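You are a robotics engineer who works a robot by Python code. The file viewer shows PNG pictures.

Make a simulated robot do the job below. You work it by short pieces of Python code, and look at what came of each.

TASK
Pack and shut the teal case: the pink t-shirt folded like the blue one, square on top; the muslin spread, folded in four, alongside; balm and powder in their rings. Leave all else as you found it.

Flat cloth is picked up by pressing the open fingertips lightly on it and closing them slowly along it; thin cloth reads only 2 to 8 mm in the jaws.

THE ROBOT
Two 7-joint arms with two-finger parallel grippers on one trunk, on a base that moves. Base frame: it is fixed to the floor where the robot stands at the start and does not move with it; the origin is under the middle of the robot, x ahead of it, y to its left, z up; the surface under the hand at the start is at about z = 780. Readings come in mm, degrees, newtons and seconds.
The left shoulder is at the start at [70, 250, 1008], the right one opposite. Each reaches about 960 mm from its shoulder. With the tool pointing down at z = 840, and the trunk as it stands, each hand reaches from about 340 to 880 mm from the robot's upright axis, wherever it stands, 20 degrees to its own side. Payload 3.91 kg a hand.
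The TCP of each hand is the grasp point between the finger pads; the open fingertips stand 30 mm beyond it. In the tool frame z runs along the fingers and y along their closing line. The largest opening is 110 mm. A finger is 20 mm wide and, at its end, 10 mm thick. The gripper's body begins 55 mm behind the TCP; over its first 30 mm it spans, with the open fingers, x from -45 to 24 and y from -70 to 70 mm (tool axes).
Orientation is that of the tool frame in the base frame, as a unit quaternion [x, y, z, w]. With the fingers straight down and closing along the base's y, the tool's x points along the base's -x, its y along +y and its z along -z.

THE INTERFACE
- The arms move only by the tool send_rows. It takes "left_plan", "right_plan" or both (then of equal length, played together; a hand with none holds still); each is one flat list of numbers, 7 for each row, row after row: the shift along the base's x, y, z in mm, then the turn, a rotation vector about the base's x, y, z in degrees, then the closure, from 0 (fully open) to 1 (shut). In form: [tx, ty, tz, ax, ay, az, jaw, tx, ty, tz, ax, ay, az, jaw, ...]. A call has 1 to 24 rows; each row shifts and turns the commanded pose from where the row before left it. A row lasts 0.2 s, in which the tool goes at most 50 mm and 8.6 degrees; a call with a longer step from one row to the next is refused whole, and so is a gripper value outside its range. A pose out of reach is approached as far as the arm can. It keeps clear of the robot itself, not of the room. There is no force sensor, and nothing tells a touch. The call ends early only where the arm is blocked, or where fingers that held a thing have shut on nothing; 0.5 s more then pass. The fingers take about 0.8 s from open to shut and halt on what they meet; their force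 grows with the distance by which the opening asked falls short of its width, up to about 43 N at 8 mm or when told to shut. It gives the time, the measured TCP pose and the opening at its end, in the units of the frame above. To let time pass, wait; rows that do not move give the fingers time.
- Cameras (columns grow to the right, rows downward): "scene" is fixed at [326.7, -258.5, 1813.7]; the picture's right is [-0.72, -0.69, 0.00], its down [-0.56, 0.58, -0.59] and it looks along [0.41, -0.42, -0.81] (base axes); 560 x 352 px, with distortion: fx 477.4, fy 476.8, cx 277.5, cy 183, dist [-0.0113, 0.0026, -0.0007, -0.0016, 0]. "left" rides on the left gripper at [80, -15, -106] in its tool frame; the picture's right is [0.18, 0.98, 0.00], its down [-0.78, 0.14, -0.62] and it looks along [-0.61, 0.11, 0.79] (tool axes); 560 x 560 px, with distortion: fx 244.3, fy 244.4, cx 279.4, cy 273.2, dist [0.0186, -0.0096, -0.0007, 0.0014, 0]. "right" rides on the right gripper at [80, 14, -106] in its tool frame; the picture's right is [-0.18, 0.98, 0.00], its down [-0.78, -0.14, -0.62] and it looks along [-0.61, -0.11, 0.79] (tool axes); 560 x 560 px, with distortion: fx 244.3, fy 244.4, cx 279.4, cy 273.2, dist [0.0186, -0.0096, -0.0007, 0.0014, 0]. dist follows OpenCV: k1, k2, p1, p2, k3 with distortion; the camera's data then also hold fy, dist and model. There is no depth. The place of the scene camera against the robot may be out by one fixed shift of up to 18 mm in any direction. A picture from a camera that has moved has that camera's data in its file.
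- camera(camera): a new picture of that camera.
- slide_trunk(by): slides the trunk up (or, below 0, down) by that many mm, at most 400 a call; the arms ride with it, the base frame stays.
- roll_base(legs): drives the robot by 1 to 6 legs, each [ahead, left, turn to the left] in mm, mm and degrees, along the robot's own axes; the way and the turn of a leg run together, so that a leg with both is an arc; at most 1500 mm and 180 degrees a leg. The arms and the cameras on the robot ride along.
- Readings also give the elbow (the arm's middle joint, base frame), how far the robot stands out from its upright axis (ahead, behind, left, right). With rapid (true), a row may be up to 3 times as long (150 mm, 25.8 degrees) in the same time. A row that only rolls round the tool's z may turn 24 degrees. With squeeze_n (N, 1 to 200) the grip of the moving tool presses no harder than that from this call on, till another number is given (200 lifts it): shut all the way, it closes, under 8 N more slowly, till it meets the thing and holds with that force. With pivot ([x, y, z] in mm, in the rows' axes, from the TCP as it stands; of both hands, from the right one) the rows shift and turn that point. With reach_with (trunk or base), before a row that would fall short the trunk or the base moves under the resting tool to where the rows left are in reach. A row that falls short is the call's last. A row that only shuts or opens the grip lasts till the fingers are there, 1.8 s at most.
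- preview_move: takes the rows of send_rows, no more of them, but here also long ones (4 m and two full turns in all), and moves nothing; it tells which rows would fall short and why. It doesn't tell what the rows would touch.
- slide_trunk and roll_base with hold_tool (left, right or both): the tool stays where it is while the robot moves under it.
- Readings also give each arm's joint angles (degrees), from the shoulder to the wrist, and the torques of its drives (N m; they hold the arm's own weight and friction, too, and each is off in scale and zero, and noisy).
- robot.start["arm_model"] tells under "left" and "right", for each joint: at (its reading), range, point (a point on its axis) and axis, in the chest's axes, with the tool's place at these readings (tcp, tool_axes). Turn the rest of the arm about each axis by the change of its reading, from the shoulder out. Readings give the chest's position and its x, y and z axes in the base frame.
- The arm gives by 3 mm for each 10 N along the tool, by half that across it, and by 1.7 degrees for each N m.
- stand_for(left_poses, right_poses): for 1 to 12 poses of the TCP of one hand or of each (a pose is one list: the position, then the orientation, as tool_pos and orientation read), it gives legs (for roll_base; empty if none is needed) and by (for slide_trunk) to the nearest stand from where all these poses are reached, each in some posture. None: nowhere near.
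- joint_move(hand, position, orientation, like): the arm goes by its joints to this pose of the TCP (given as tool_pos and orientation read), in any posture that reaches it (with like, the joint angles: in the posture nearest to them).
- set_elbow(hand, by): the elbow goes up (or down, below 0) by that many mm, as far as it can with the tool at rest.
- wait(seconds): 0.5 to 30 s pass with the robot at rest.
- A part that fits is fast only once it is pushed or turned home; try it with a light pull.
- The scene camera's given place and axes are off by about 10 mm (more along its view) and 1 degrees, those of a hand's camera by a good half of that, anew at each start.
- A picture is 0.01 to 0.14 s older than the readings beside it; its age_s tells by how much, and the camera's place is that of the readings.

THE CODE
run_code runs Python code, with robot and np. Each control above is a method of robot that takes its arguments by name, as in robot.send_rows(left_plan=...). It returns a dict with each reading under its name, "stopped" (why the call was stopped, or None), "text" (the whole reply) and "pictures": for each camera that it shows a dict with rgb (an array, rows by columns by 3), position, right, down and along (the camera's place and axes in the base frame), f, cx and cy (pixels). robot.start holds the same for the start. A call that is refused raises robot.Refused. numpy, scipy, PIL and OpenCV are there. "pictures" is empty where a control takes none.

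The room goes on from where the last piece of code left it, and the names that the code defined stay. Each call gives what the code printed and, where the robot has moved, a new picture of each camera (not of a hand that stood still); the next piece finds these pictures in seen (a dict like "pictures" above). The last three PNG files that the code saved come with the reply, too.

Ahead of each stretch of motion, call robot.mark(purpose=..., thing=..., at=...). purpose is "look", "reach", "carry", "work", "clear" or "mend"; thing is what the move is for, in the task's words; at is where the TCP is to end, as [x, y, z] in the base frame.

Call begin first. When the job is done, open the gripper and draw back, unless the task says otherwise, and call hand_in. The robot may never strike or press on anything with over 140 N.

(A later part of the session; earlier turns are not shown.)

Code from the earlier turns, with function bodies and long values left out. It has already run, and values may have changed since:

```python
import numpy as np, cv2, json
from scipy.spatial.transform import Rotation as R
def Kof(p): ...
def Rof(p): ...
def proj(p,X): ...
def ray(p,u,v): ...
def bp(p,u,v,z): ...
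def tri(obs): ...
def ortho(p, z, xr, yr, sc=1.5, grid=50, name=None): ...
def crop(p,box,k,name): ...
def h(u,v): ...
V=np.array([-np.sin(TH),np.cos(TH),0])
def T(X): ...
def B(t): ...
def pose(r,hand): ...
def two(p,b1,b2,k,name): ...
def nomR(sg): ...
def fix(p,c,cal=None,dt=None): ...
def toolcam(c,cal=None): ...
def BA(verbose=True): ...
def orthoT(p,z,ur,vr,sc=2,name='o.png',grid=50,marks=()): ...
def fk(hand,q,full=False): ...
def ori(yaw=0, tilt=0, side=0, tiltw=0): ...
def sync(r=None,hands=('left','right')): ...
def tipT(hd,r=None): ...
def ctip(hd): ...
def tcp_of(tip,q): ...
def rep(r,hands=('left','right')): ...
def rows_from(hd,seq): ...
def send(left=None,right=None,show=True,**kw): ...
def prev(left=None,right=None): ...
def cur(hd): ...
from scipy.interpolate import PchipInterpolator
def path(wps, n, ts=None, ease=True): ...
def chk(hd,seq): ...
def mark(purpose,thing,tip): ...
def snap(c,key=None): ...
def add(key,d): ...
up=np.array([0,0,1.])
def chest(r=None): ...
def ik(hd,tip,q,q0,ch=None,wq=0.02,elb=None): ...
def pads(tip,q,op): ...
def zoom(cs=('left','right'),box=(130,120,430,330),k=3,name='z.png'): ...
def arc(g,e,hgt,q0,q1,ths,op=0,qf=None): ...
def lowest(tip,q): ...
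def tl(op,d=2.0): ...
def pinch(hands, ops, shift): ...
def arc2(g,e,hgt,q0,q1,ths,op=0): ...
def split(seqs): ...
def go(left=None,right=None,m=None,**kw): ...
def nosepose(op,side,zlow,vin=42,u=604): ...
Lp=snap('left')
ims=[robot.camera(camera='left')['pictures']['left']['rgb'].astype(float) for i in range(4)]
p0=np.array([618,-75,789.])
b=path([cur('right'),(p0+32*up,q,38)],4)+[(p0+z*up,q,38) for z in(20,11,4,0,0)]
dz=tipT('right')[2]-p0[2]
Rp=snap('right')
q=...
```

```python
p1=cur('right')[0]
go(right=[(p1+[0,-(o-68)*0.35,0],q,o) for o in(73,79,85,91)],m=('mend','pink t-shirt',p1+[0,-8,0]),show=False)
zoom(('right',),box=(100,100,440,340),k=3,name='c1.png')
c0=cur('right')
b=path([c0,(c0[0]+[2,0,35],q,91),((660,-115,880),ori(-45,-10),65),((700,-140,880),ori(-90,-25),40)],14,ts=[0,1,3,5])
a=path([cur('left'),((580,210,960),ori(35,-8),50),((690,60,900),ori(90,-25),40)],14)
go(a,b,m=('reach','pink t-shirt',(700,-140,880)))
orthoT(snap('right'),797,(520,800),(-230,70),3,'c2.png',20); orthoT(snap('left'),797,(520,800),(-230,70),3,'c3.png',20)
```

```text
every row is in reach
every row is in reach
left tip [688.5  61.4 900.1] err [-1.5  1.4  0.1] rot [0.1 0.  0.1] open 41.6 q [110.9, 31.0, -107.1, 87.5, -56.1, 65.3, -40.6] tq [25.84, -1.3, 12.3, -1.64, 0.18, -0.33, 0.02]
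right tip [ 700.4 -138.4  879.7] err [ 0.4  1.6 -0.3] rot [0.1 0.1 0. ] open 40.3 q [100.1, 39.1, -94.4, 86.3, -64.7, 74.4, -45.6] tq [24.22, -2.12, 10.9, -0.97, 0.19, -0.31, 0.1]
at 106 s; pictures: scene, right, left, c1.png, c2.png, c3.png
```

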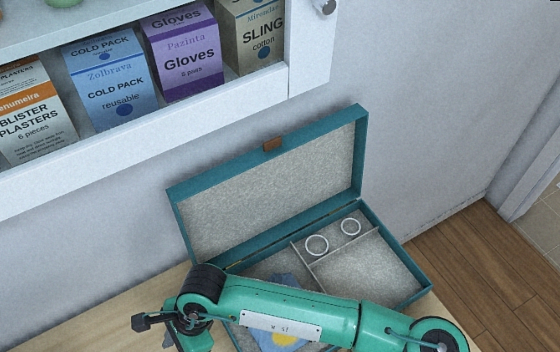

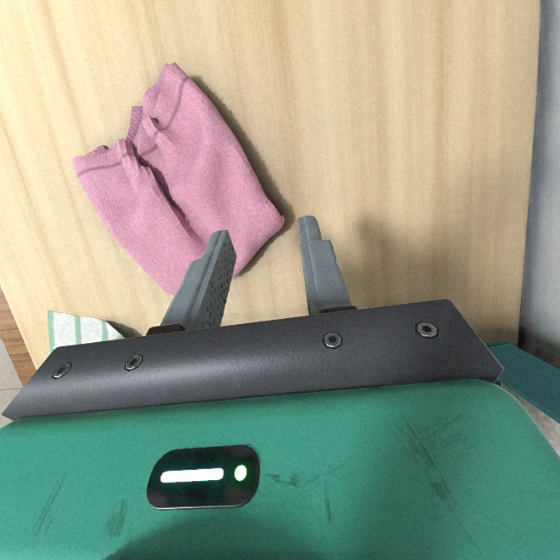

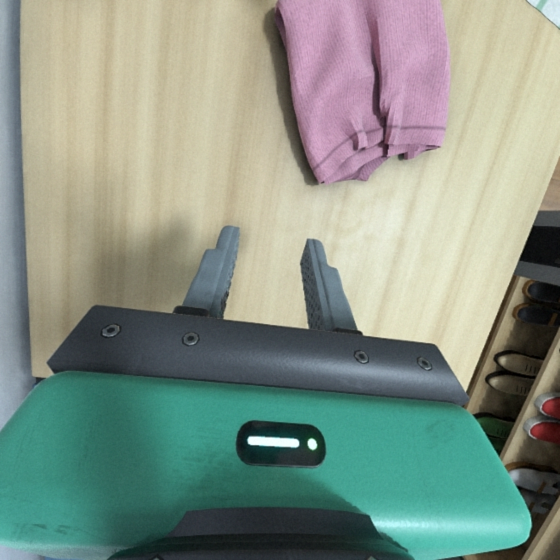

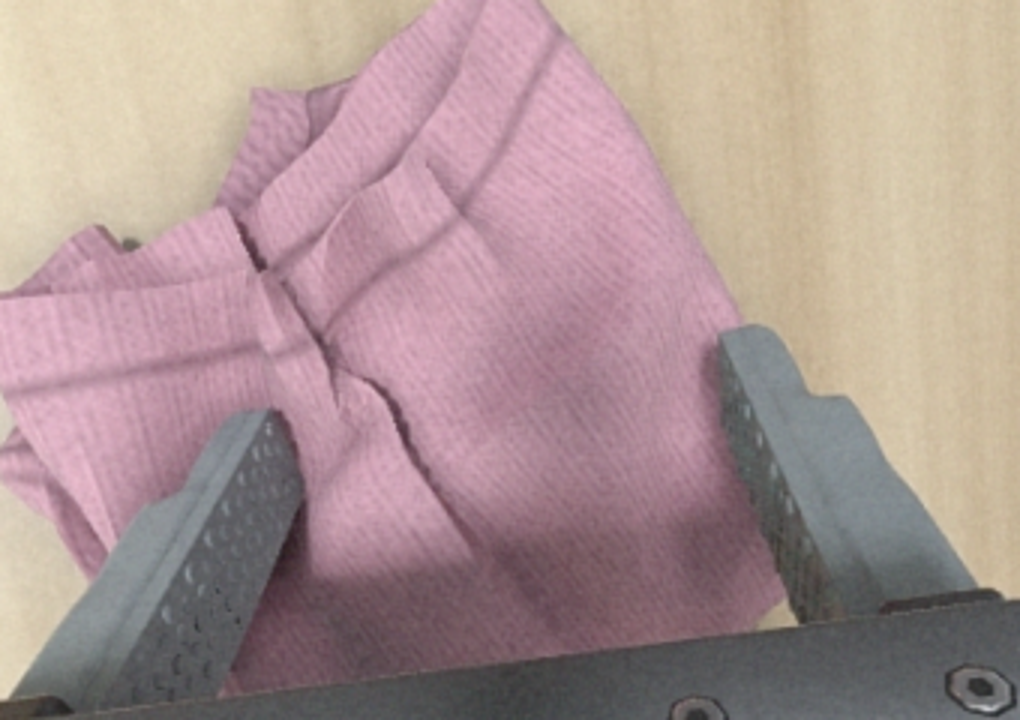

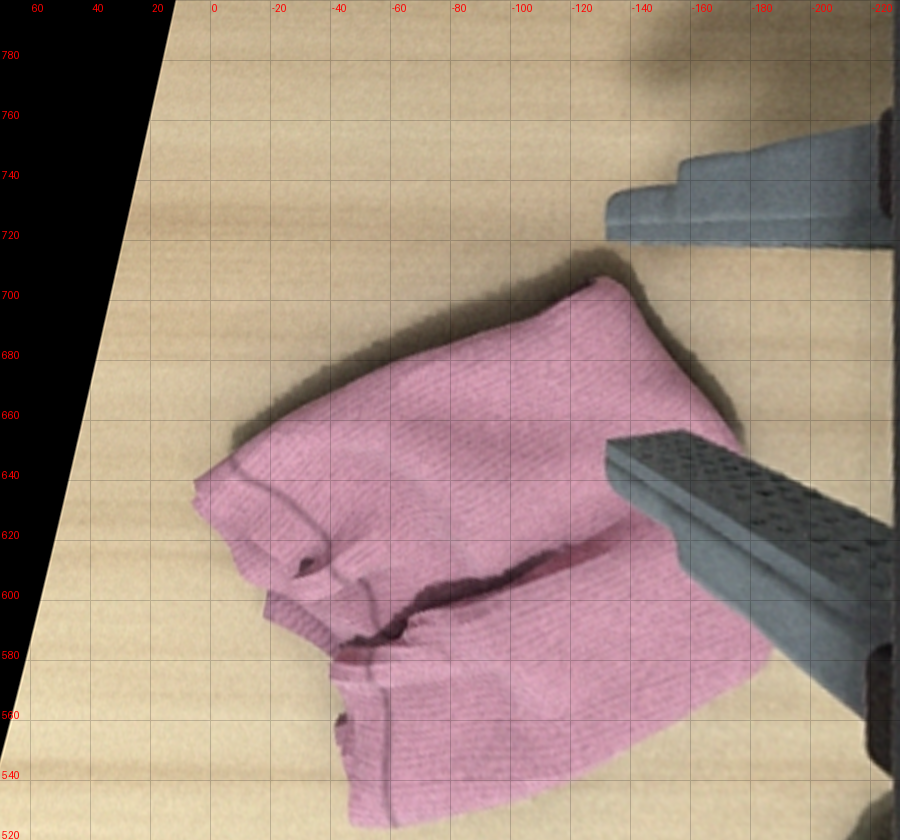

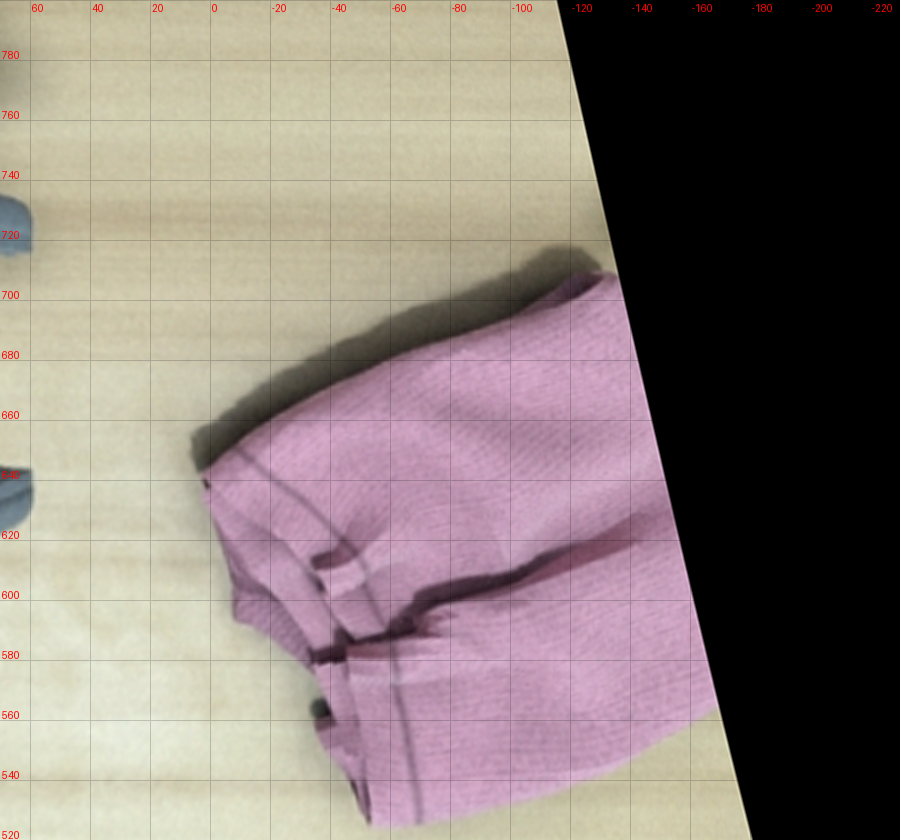

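```python
mark('reach','pink t-shirt',(686,-136,830))
r=robot.roll_base(legs=[[0,-140,0]],hold_tool='both'); sync(r); rep(r); print(r['robot x, y, heading'],T(np.r_[r['robot x, y, heading'][:2],0]))
def dirv(a): return np.array([np.cos(np.radians(a)),np.sin(np.radians(a)),0])
def rz(a): return R.from_rotvec([0,0,np.radians(a)])
def pair(C,ang,half,op,lean=28,tw=0):
    # two hands across an edge whose outward normal has the angle ang; tw>0 leans them back over the cloth
    e=dirv(ang+90); C=np.asarray(C,float)
    return (C+half*e,rz(ang)*ori(90,-lean,tiltw=tw),op),(C-half*e,rz(ang)*ori(-90,-lean,tiltw=tw),op)
Cn=np.array([642,-160.5,0])-7*dirv(-68)
wl,wr=pair(Cn+850*up,-68,54,36)
a=path([cur('left'),((700,-30,890),ori(55,-27),38),wl],13); b=path([cur('right'),((640,-175,880),ori(-125,-27),38),wr],13)
def camclear(a,b):
    box=np.array([[80+0.78*s*21+0.6*d,y,-106+0.62*s*21-0.79*d] for s in(-1,1) for y in(-21,0,21) for d in(0,30)]); out=[]
    for (p,qq,_),(p2,qq2,_) in zip(a,b):
        A_=qq.apply(box+[0,-14.5,0])+tcp_of(np.asarray(p,float),qq); B_=qq2.apply(box+[0,14.5,0])+tcp_of(np.asarray(p2,float),qq2)
        out.append(round(float(np.linalg.norm(A_[:,None]-B_[None],axis=-1).min())))
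    return out
print(camclear(a,b))
go(a,b,m=('reach','pink t-shirt',wl[0]))
orthoT(snap('right'),797,(500,760),(-230,30),3,'c2.png',20); orthoT(snap('left'),797,(500,760),(-230,30),3,'c3.png',20)
```

```text
left tip [689.8  56.8 899.7] err [0. 0. 0.] rot [0. 0. 0.] open 41.6 q [111.1, 45.6, -107.3, 88.8, -56.2, 72.2, -52.0] tq [24.35, -3.69, 12.39, -0.75, 0.27, -0.29, 0.16]
right tip [ 700.3 -142.9  879.5] err [0. 0. 0.] rot [0. 0. 0.] open 40.3 q [100.4, 23.5, -94.8, 81.2, -66.2, 69.9, -35.6] tq [26.11, -0.97, 10.72, -0.94, 0.16, -0.35, 0.11]
[8.9, -144.2, -14.4] [  43.  -137.9    0. ]
[116, 113, 110, 105, 99, 90, 80, 69, 60, 53, 49, 46, 44]
every row is in reach
left tip [ 689.7 -135.8  849.9] err [ 0.2 -2.  -0.1] rot [ 0.1 -0.   0.1] open 35.6 q [97.7, 10.1, -98.9, 56.3, -53.7, 98.1, -110.4] tq [30.66, 0.41, 10.36, -0.27, 0.46, 0.09, 0.09]
right tip [ 589.2 -175.3  850.1] err [-0.1 -1.   0.1] rot [0.1 0.  0.1] open 37.2 q [114.0, 28.2, -109.8, 120.1, -103.5, 62.7, 74.0] tq [20.63, -1.3, 9.65, -2.22, -0.39, -0.12, 0.08]
at 112 s; pictures: scene, right, left, c2.png, c3.png
```

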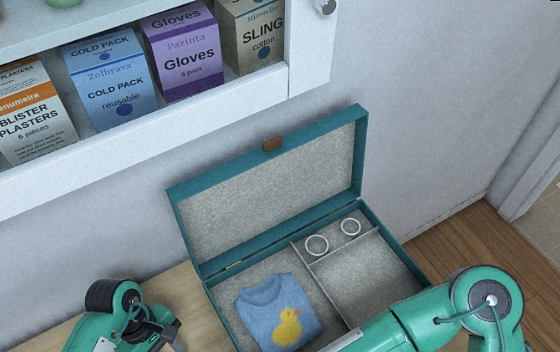

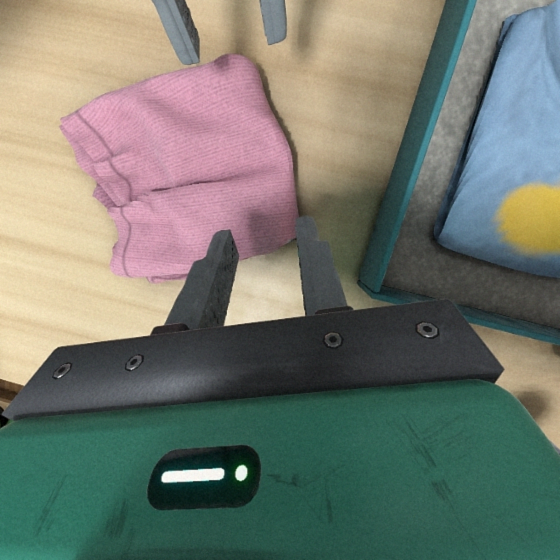

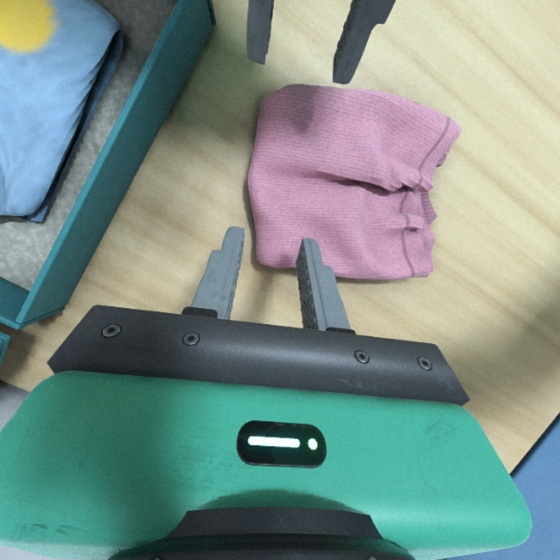

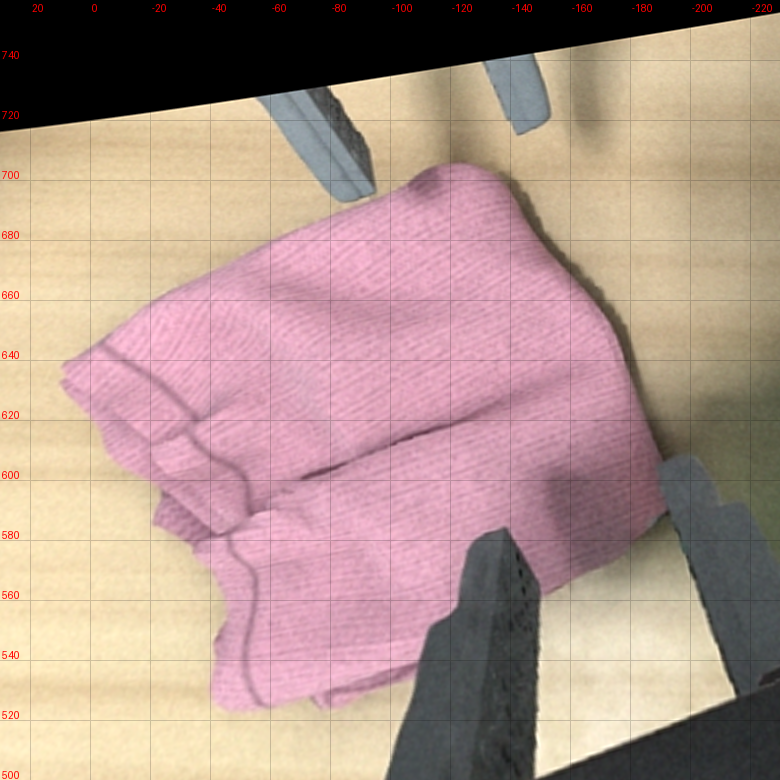

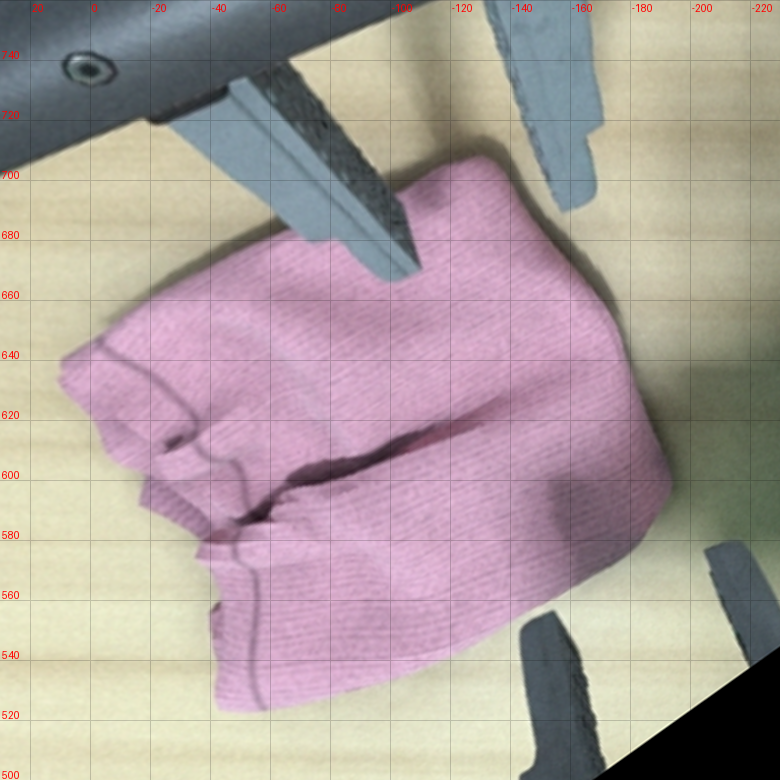

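```python
ANG=-65; C0=np.array([646,-161,0.])
def nose2(op,tw,zl,zr,nin=-31,half=46):
    s=np.radians(tw); n=dirv(ANG); out=n*np.cos(s)+up*np.sin(s)
    C=C0+nin*n+out*(op/2+5)+up*(4.7+5*abs(np.sin(s)))
    l,r_=pair(C,ANG,half,op,tw=tw)
    return (l[0]+zl*up,l[1],op),(r_[0]+zr*up,r_[1],op)
wl,wr=nose2(40,-5,787.5,786)
a=path([cur('left'),(wl[0]+25*up,wl[1],40)],3)+[(wl[0]+z*up,wl[1],40) for z in(15,8,3,0,0)]
b=path([cur('right'),(wr[0]+25*up,wr[1],40)],3)+[(wr[0]+z*up,wr[1],40) for z in(15,8,3,0,0)]
print(camclear(a,b)); go(a,b,m=('reach','pink t-shirt',wl[0]))
zoom(box=(130,0,400,330),k=2)
```

```text
[39, 32, 28, 28, 28, 28, 28, 28]
every row is in reach
left tip [ 685.5 -137.2  793.7] err [ 0.4 -1.1  3.3] rot [-0.   0.1 -0.2] open 38.5 q [94.3, 8.1, -102.7, 54.5, -54.6, 96.4, -108.2] tq [26.26, -0.51, 7.16, -0.22, -0.36, 0.04, 0.0]
right tip [ 601.1 -175.8  791.2] err [-0.6 -0.9  2.2] rot [ 0.2 -0.2 -0.1] open 40.3 q [106.6, 30.5, -112.3, 118.1, -109.9, 54.6, 71.7] tq [18.68, -1.54, 7.71, -0.28, -0.16, -0.1, 0.0]
at 114 s; pictures: scene, right, left, z.png
```

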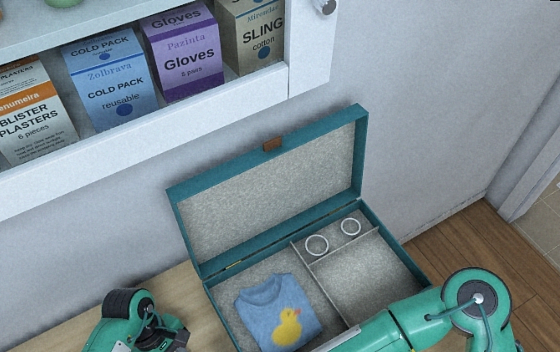

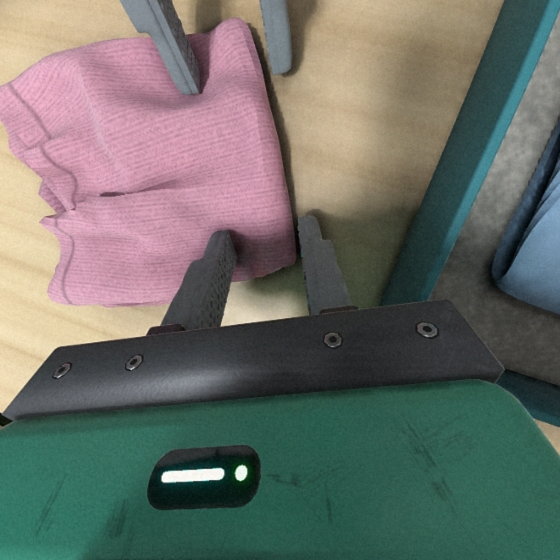

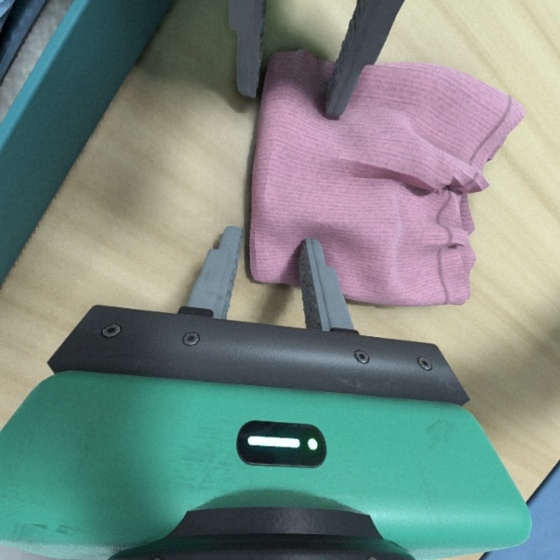

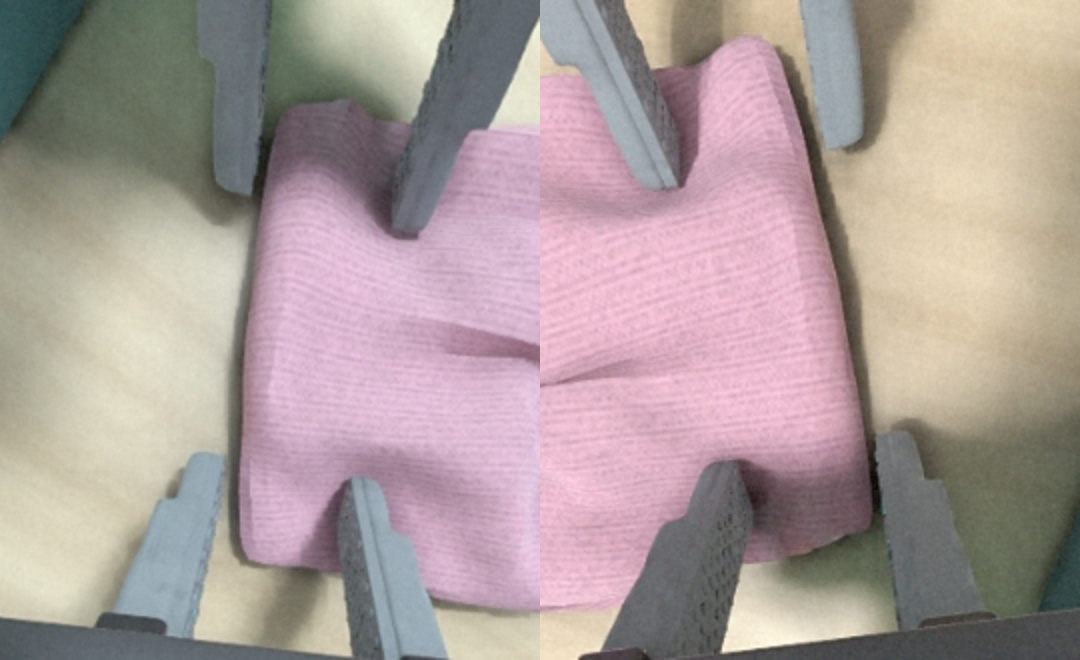

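```python
ws=[nose2(o,t_,788.3,786) for o,t_ in[(35,-5),(30,-5),(25,-5),(21,-4),(17,-2),(13,0)]]
l,r_=nose2(10,1,788.6,786.4); ws+=[((l[0],l[1],0),(r_[0],r_[1],0))]*2
go([w[0] for w in ws],[w[1] for w in ws],m=('work','pink t-shirt',l[0]))
zoom(box=(130,0,400,330),k=2)
```

```text
every row is in reach
left tip [ 679.1 -124.2  796.1] err [ 0.2 -1.7  2.6] rot [0.1 0.1 0. ] open 3.9 q [94.2, 14.1, -100.7, 62.5, -54.9, 91.0, -108.4] tq [26.48, -0.16, 9.05, -0.35, -0.19, 0.17, 0.03]
right tip [ 596.3 -163.2  793.5] err [ 0.9 -1.8  2.2] rot [ 0.1 -0.5  0.1] open 7.3 q [108.0, 25.8, -112.6, 118.5, -112.0, 60.1, 75.0] tq [18.71, -2.3, 7.29, 0.23, 0.08, -0.2, 0.13]
at 116 s; pictures: scene, right, left, z.png
```

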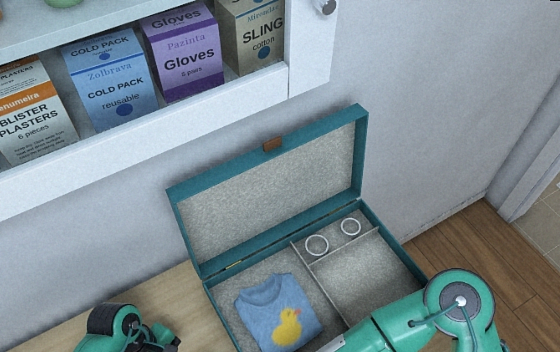

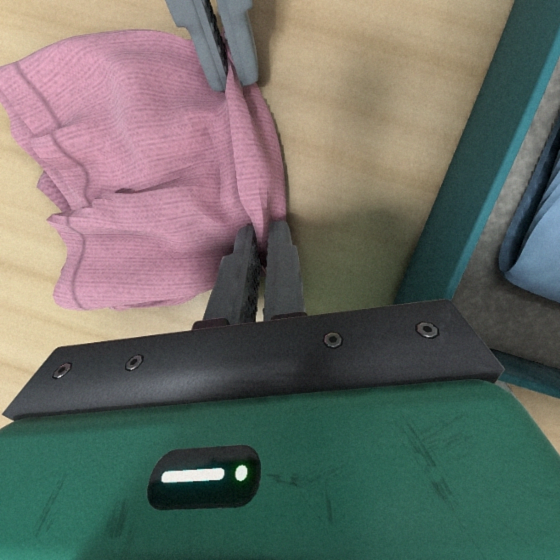

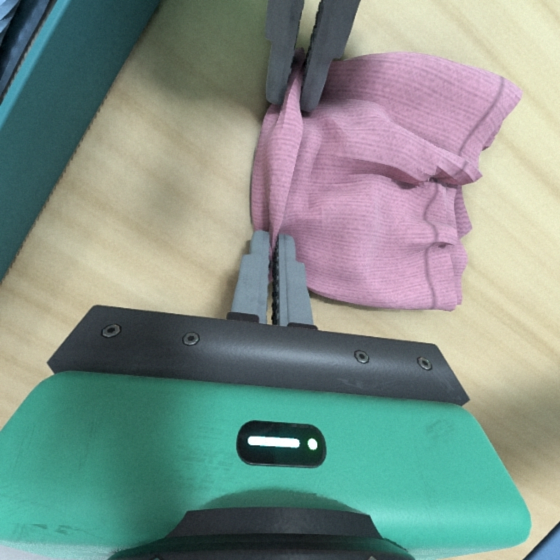

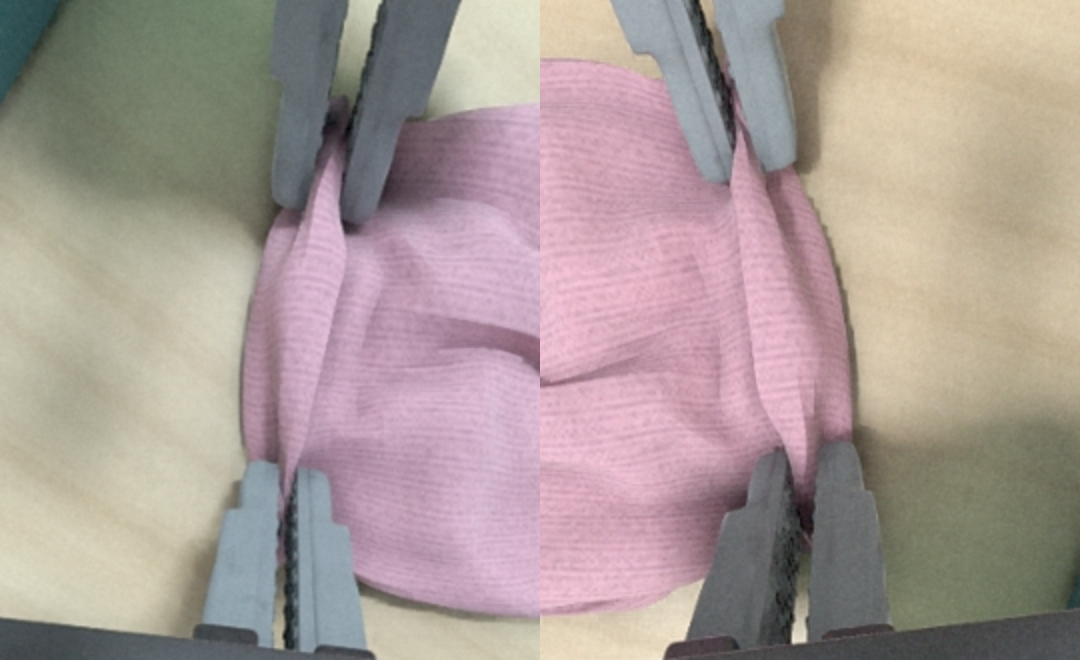

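```python
def onv(p,px,v0):
    d=ray(p,*px); o=p['position']; return T(o+d*(v0-o@V)/(d@V))
Sp=snap('scene')
print('lid L back/top',onv(Sp,(165,189),-257),'L rim',onv(Sp,(173.5,204),-257),'R back',onv(Sp,(357,102),-693),'R rim',onv(Sp,(368.3,112),-693))
print('tab',[onv(Sp,px,vv) for px,vv in[((262.5,142),-455),((264,151),-455),((280,135),-495),((281.5,143.5),-495)]])
Cg=(tipT('left')+tipT('right'))/2; print(Cg)
def pr(C,ang,half=48.5,op=0,tw=0,dz=2.4):
    l,r_=pair(C,ang,half,op,tw=tw); return (l[0]+up*dz/2,l[1],op),(r_[0]-up*dz/2,r_[1],op)
def path2(keys,n,ts=None,ease=True):
    # keys: rows of (u,v,z,ang,half,tw); interpolated together so that the hands keep their spacing
    K=np.array(keys,float)
    if ts is None: ts=np.r_[0,np.cumsum(np.maximum(np.linalg.norm(np.diff(K[:,:3],axis=0),axis=1),5*np.abs(np.diff(K[:,3]))))]
    ts=np.asarray(ts,float)/ts[-1]; s=np.arange(1,n+1)/n
    if ease: s=0.5*s+0.5*(3*s*s-2*s**3)
    X=PchipInterpolator(ts,K)(np.clip(s,0,1)); W=[pr(x[:3],x[3],x[4],tw=x[5]) for x in X]
    return [w[0] for w in W],[w[1] for w in W]
a,b=path2([(*Cg,-65,46,1),(*(Cg+[-2,4,35]),-65,47.5,-4),(*(Cg+[-6,14,120]),-62,48.5,-6),(640,-140,985,-45,48.5,0),(655,-165,1005,-25,48.5,4)],15)
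print(camclear(a,b)); go(a,b,m=('carry','pink t-shirt',(780,-366,985)))
zoom(box=(130,0,430,330),k=2)
```

```text
lid L back/top [ 904.3 -257.  1100.7] L rim [ 868.5 -257.  1097.7] R back [ 903.5 -693.  1096.3] R rim [ 865.8 -693.  1099.6]
tab [array([ 890.6, -455. , 1124.8]), array([ 885.9, -455. , 1103. ]), array([ 892.3, -495. , 1119.4]), array([ 886.5, -495. , 1100.1])]
[ 637.7 -143.7  794.8]
[29, 30, 31, 32, 33, 33, 33, 33, 33, 33, 33, 33, 33, 33, 33]
every row is in reach
left tip [ 675.  -122.4 1006. ] err [-0.5 -1.3 -0.2] rot [-0.1  0.1 -0.2] open 3.6 q [113.5, 24.5, -98.4, 75.9, -46.3, 80.6, -65.1] tq [25.94, -0.11, 11.16, -1.59, 0.27, -0.11, 0.09]
right tip [ 634.9 -210.6 1003.6] err [ 0.4 -1.7 -0.2] rot [ 0.4  0.  -0.4] open 7.0 q [115.2, 37.9, -93.4, 103.1, -72.0, 68.9, 0.2] tq [21.47, -2.96, 9.92, -2.8, -0.23, -0.42, 0.12]
at 120 s; pictures: scene, right, left, z.png
```

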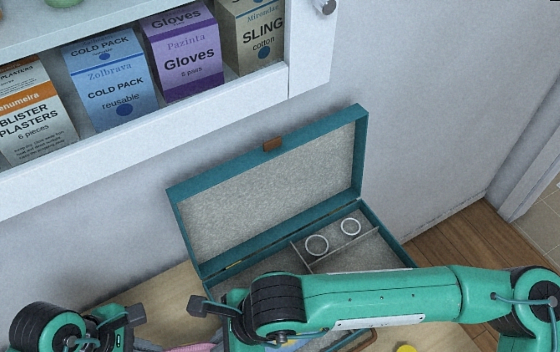

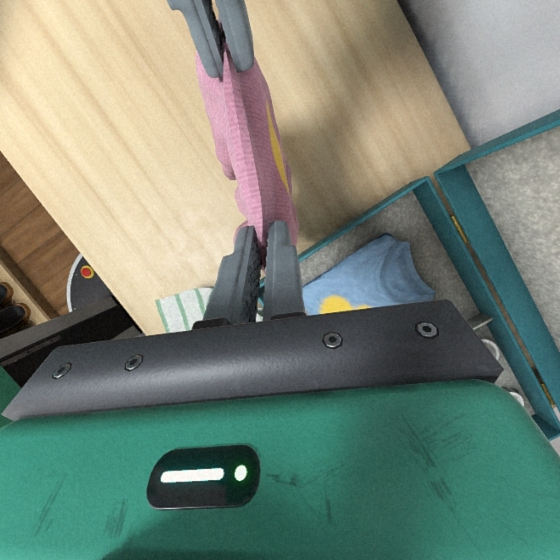

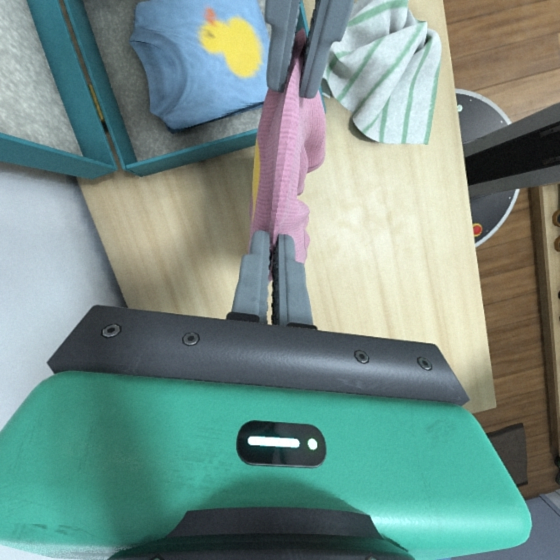

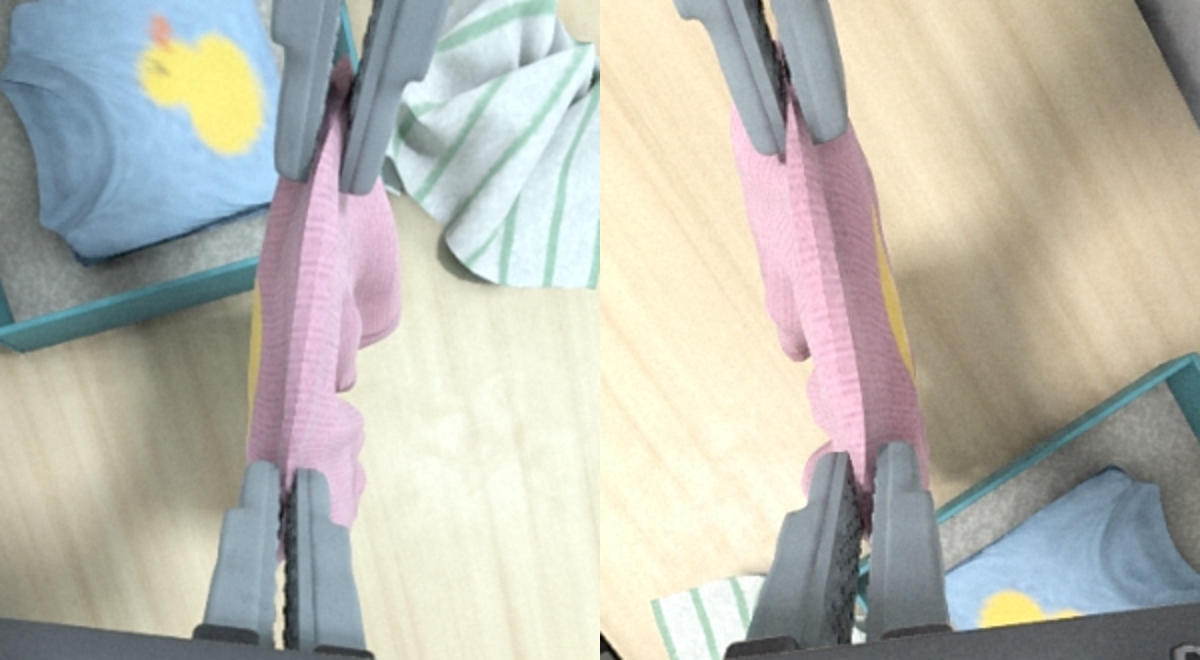

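```python
a,b=path2([(655,-165,1005,-25,48.5,4),(715,-275,1018,-8,48.5,14),(772,-358,1012,-0.5,48.5,20),(783,-366,1000,-0.5,48.5,21)],10)
go(a,b,m=('carry','pink t-shirt',(783,-366,1000)))
Lp=snap('left');Rp=snap('right')
orthoT(Rp,830,(580,880),(-520,-220),3,'c1.png',20); orthoT(Lp,830,(580,880),(-520,-220),3,'c2.png',20)
crop(snap('scene'),(170,200,380,352),5,'c3.png')
```

```text
every row is in reach
left tip [ 782.7 -320.4 1000.5] err [-0.7 -2.9 -0.7] rot [ 0.2 -0.2 -0.3] open 3.4 q [114.4, -1.3, -105.5, 55.8, -60.1, 56.7, -41.7] tq [28.04, 2.81, 8.79, -2.97, -0.4, -0.47, 0.11]
right tip [ 783.3 -416.8  998.1] err [ 0.7 -2.3 -0.7] rot [ 0.1  0.3 -0. ] open 7.0 q [104.9, 46.5, -87.5, 74.6, -68.0, 74.7, -66.3] tq [24.4, -2.89, 10.15, -0.55, 0.04, -0.55, 0.12]
at 127 s; pictures: scene, right, left, c1.png, c2.png, c3.png
```

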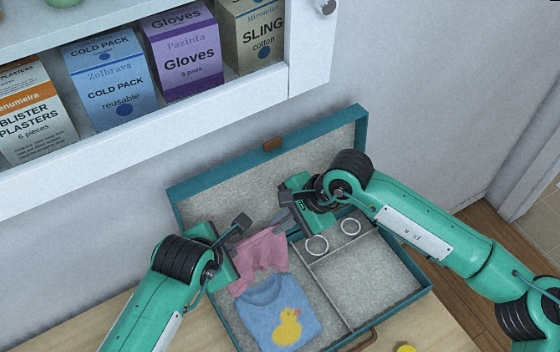

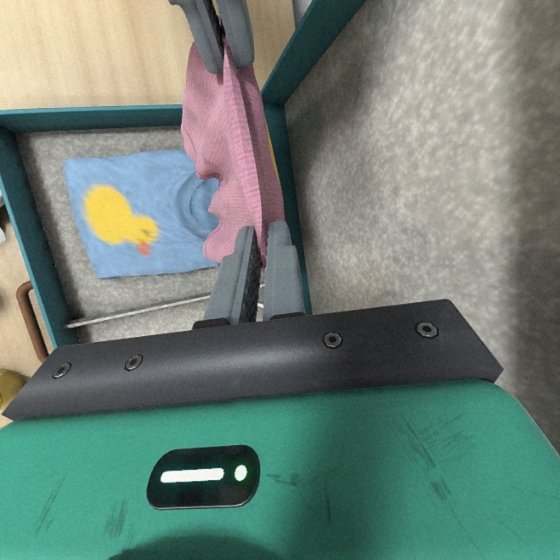

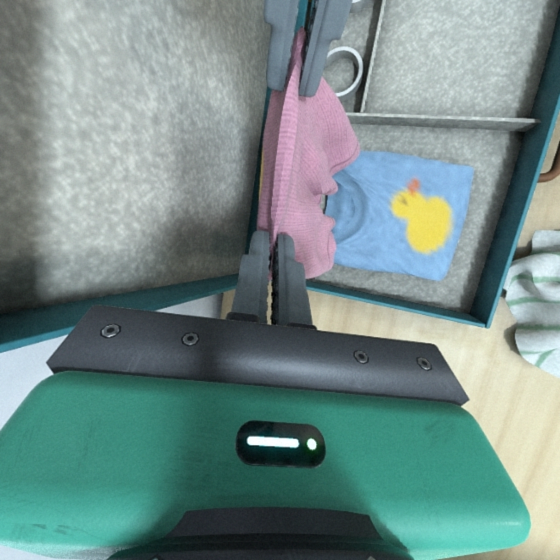

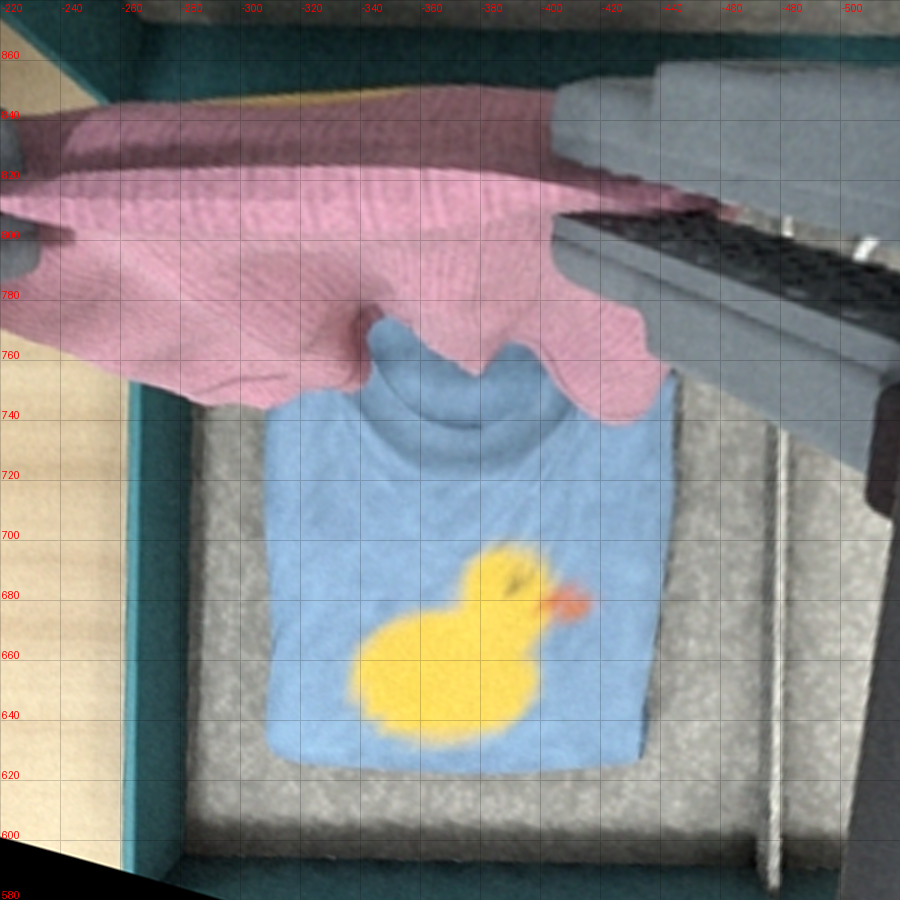

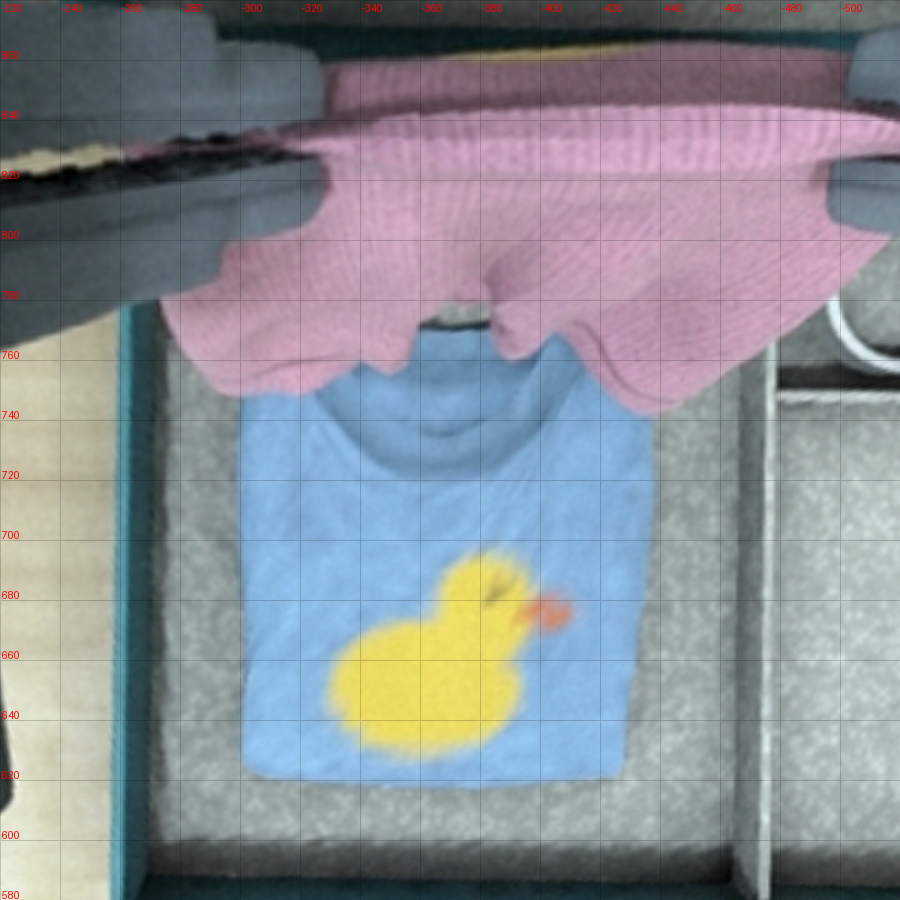

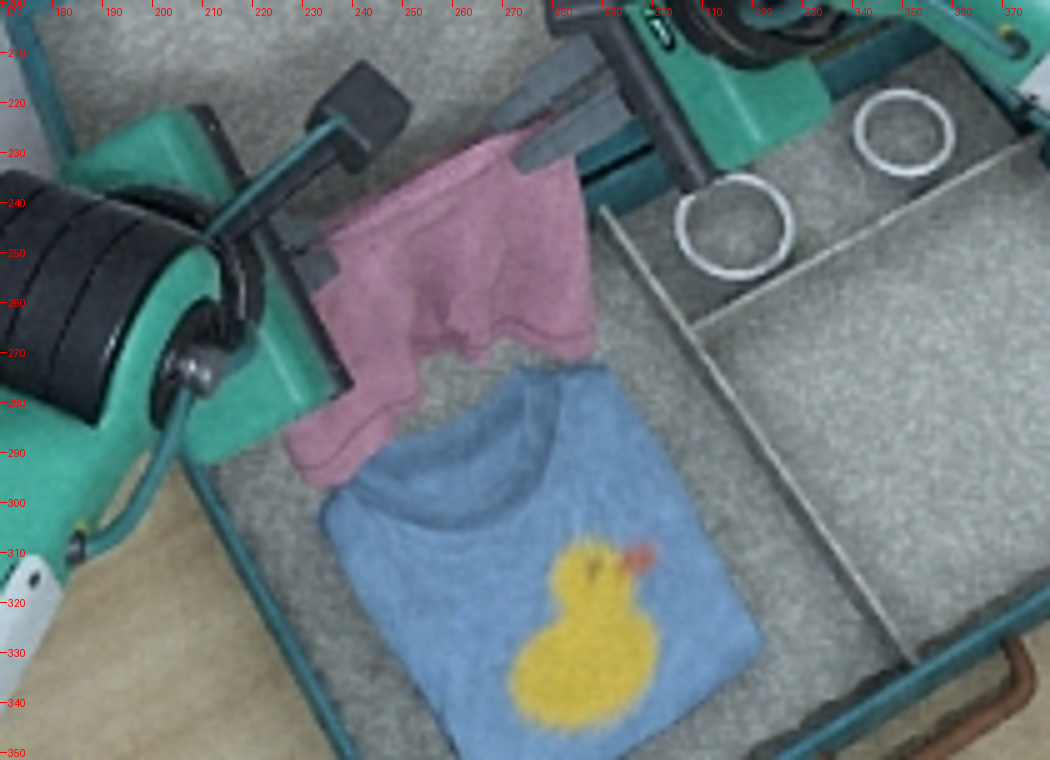

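```python
K=[(783,-366,1000,21),(800,-367,972,22),(799,-367,951,22),(780,-367,943,23),(750,-367,936,24),(715,-367,924,25),(682,-367,902,26),(652,-367,870,27),(632,-367,838,27)]
a,b=path2([(u_,v_,z_,-0.5,48.5,t_) for u_,v_,z_,t_ in K],17)
print(min(camclear(a,b)),lowest(*a[-1][:2])); go(a,b,m=('carry','pink t-shirt',(622,-367,820)))
Lp=snap('left');Rp=snap('right')
orthoT(Rp,815,(540,840),(-520,-220),3,'c1.png',20); orthoT(Lp,815,(540,840),(-520,-220),3,'c2.png',20)
crop(snap('scene'),(170,200,380,352),5,'c3.png')
```

```text
33 855.5
every row is in reach
left tip [ 631.7 -320.9  839.2] err [-0.7 -2.4 -0. ] rot [ 0.3  0.3 -0.2] open 3.4 q [124.0, -1.4, -127.0, 97.9, -93.5, 24.5, 11.0] tq [23.15, 3.54, 6.71, -2.51, -0.44, -0.06, 0.16]
right tip [ 631.2 -416.6  836.6] err [-0.3 -1.1 -0.2] rot [ 0.4 -0.   0. ] open 7.0 q [93.4, 70.2, -93.3, 115.0, -84.9, 51.3, -53.7] tq [15.49, -0.33, 10.42, -0.42, -0.17, -0.38, 0.04]
at 131 s; pictures: scene, right, left, c1.png, c2.png, c3.png
```

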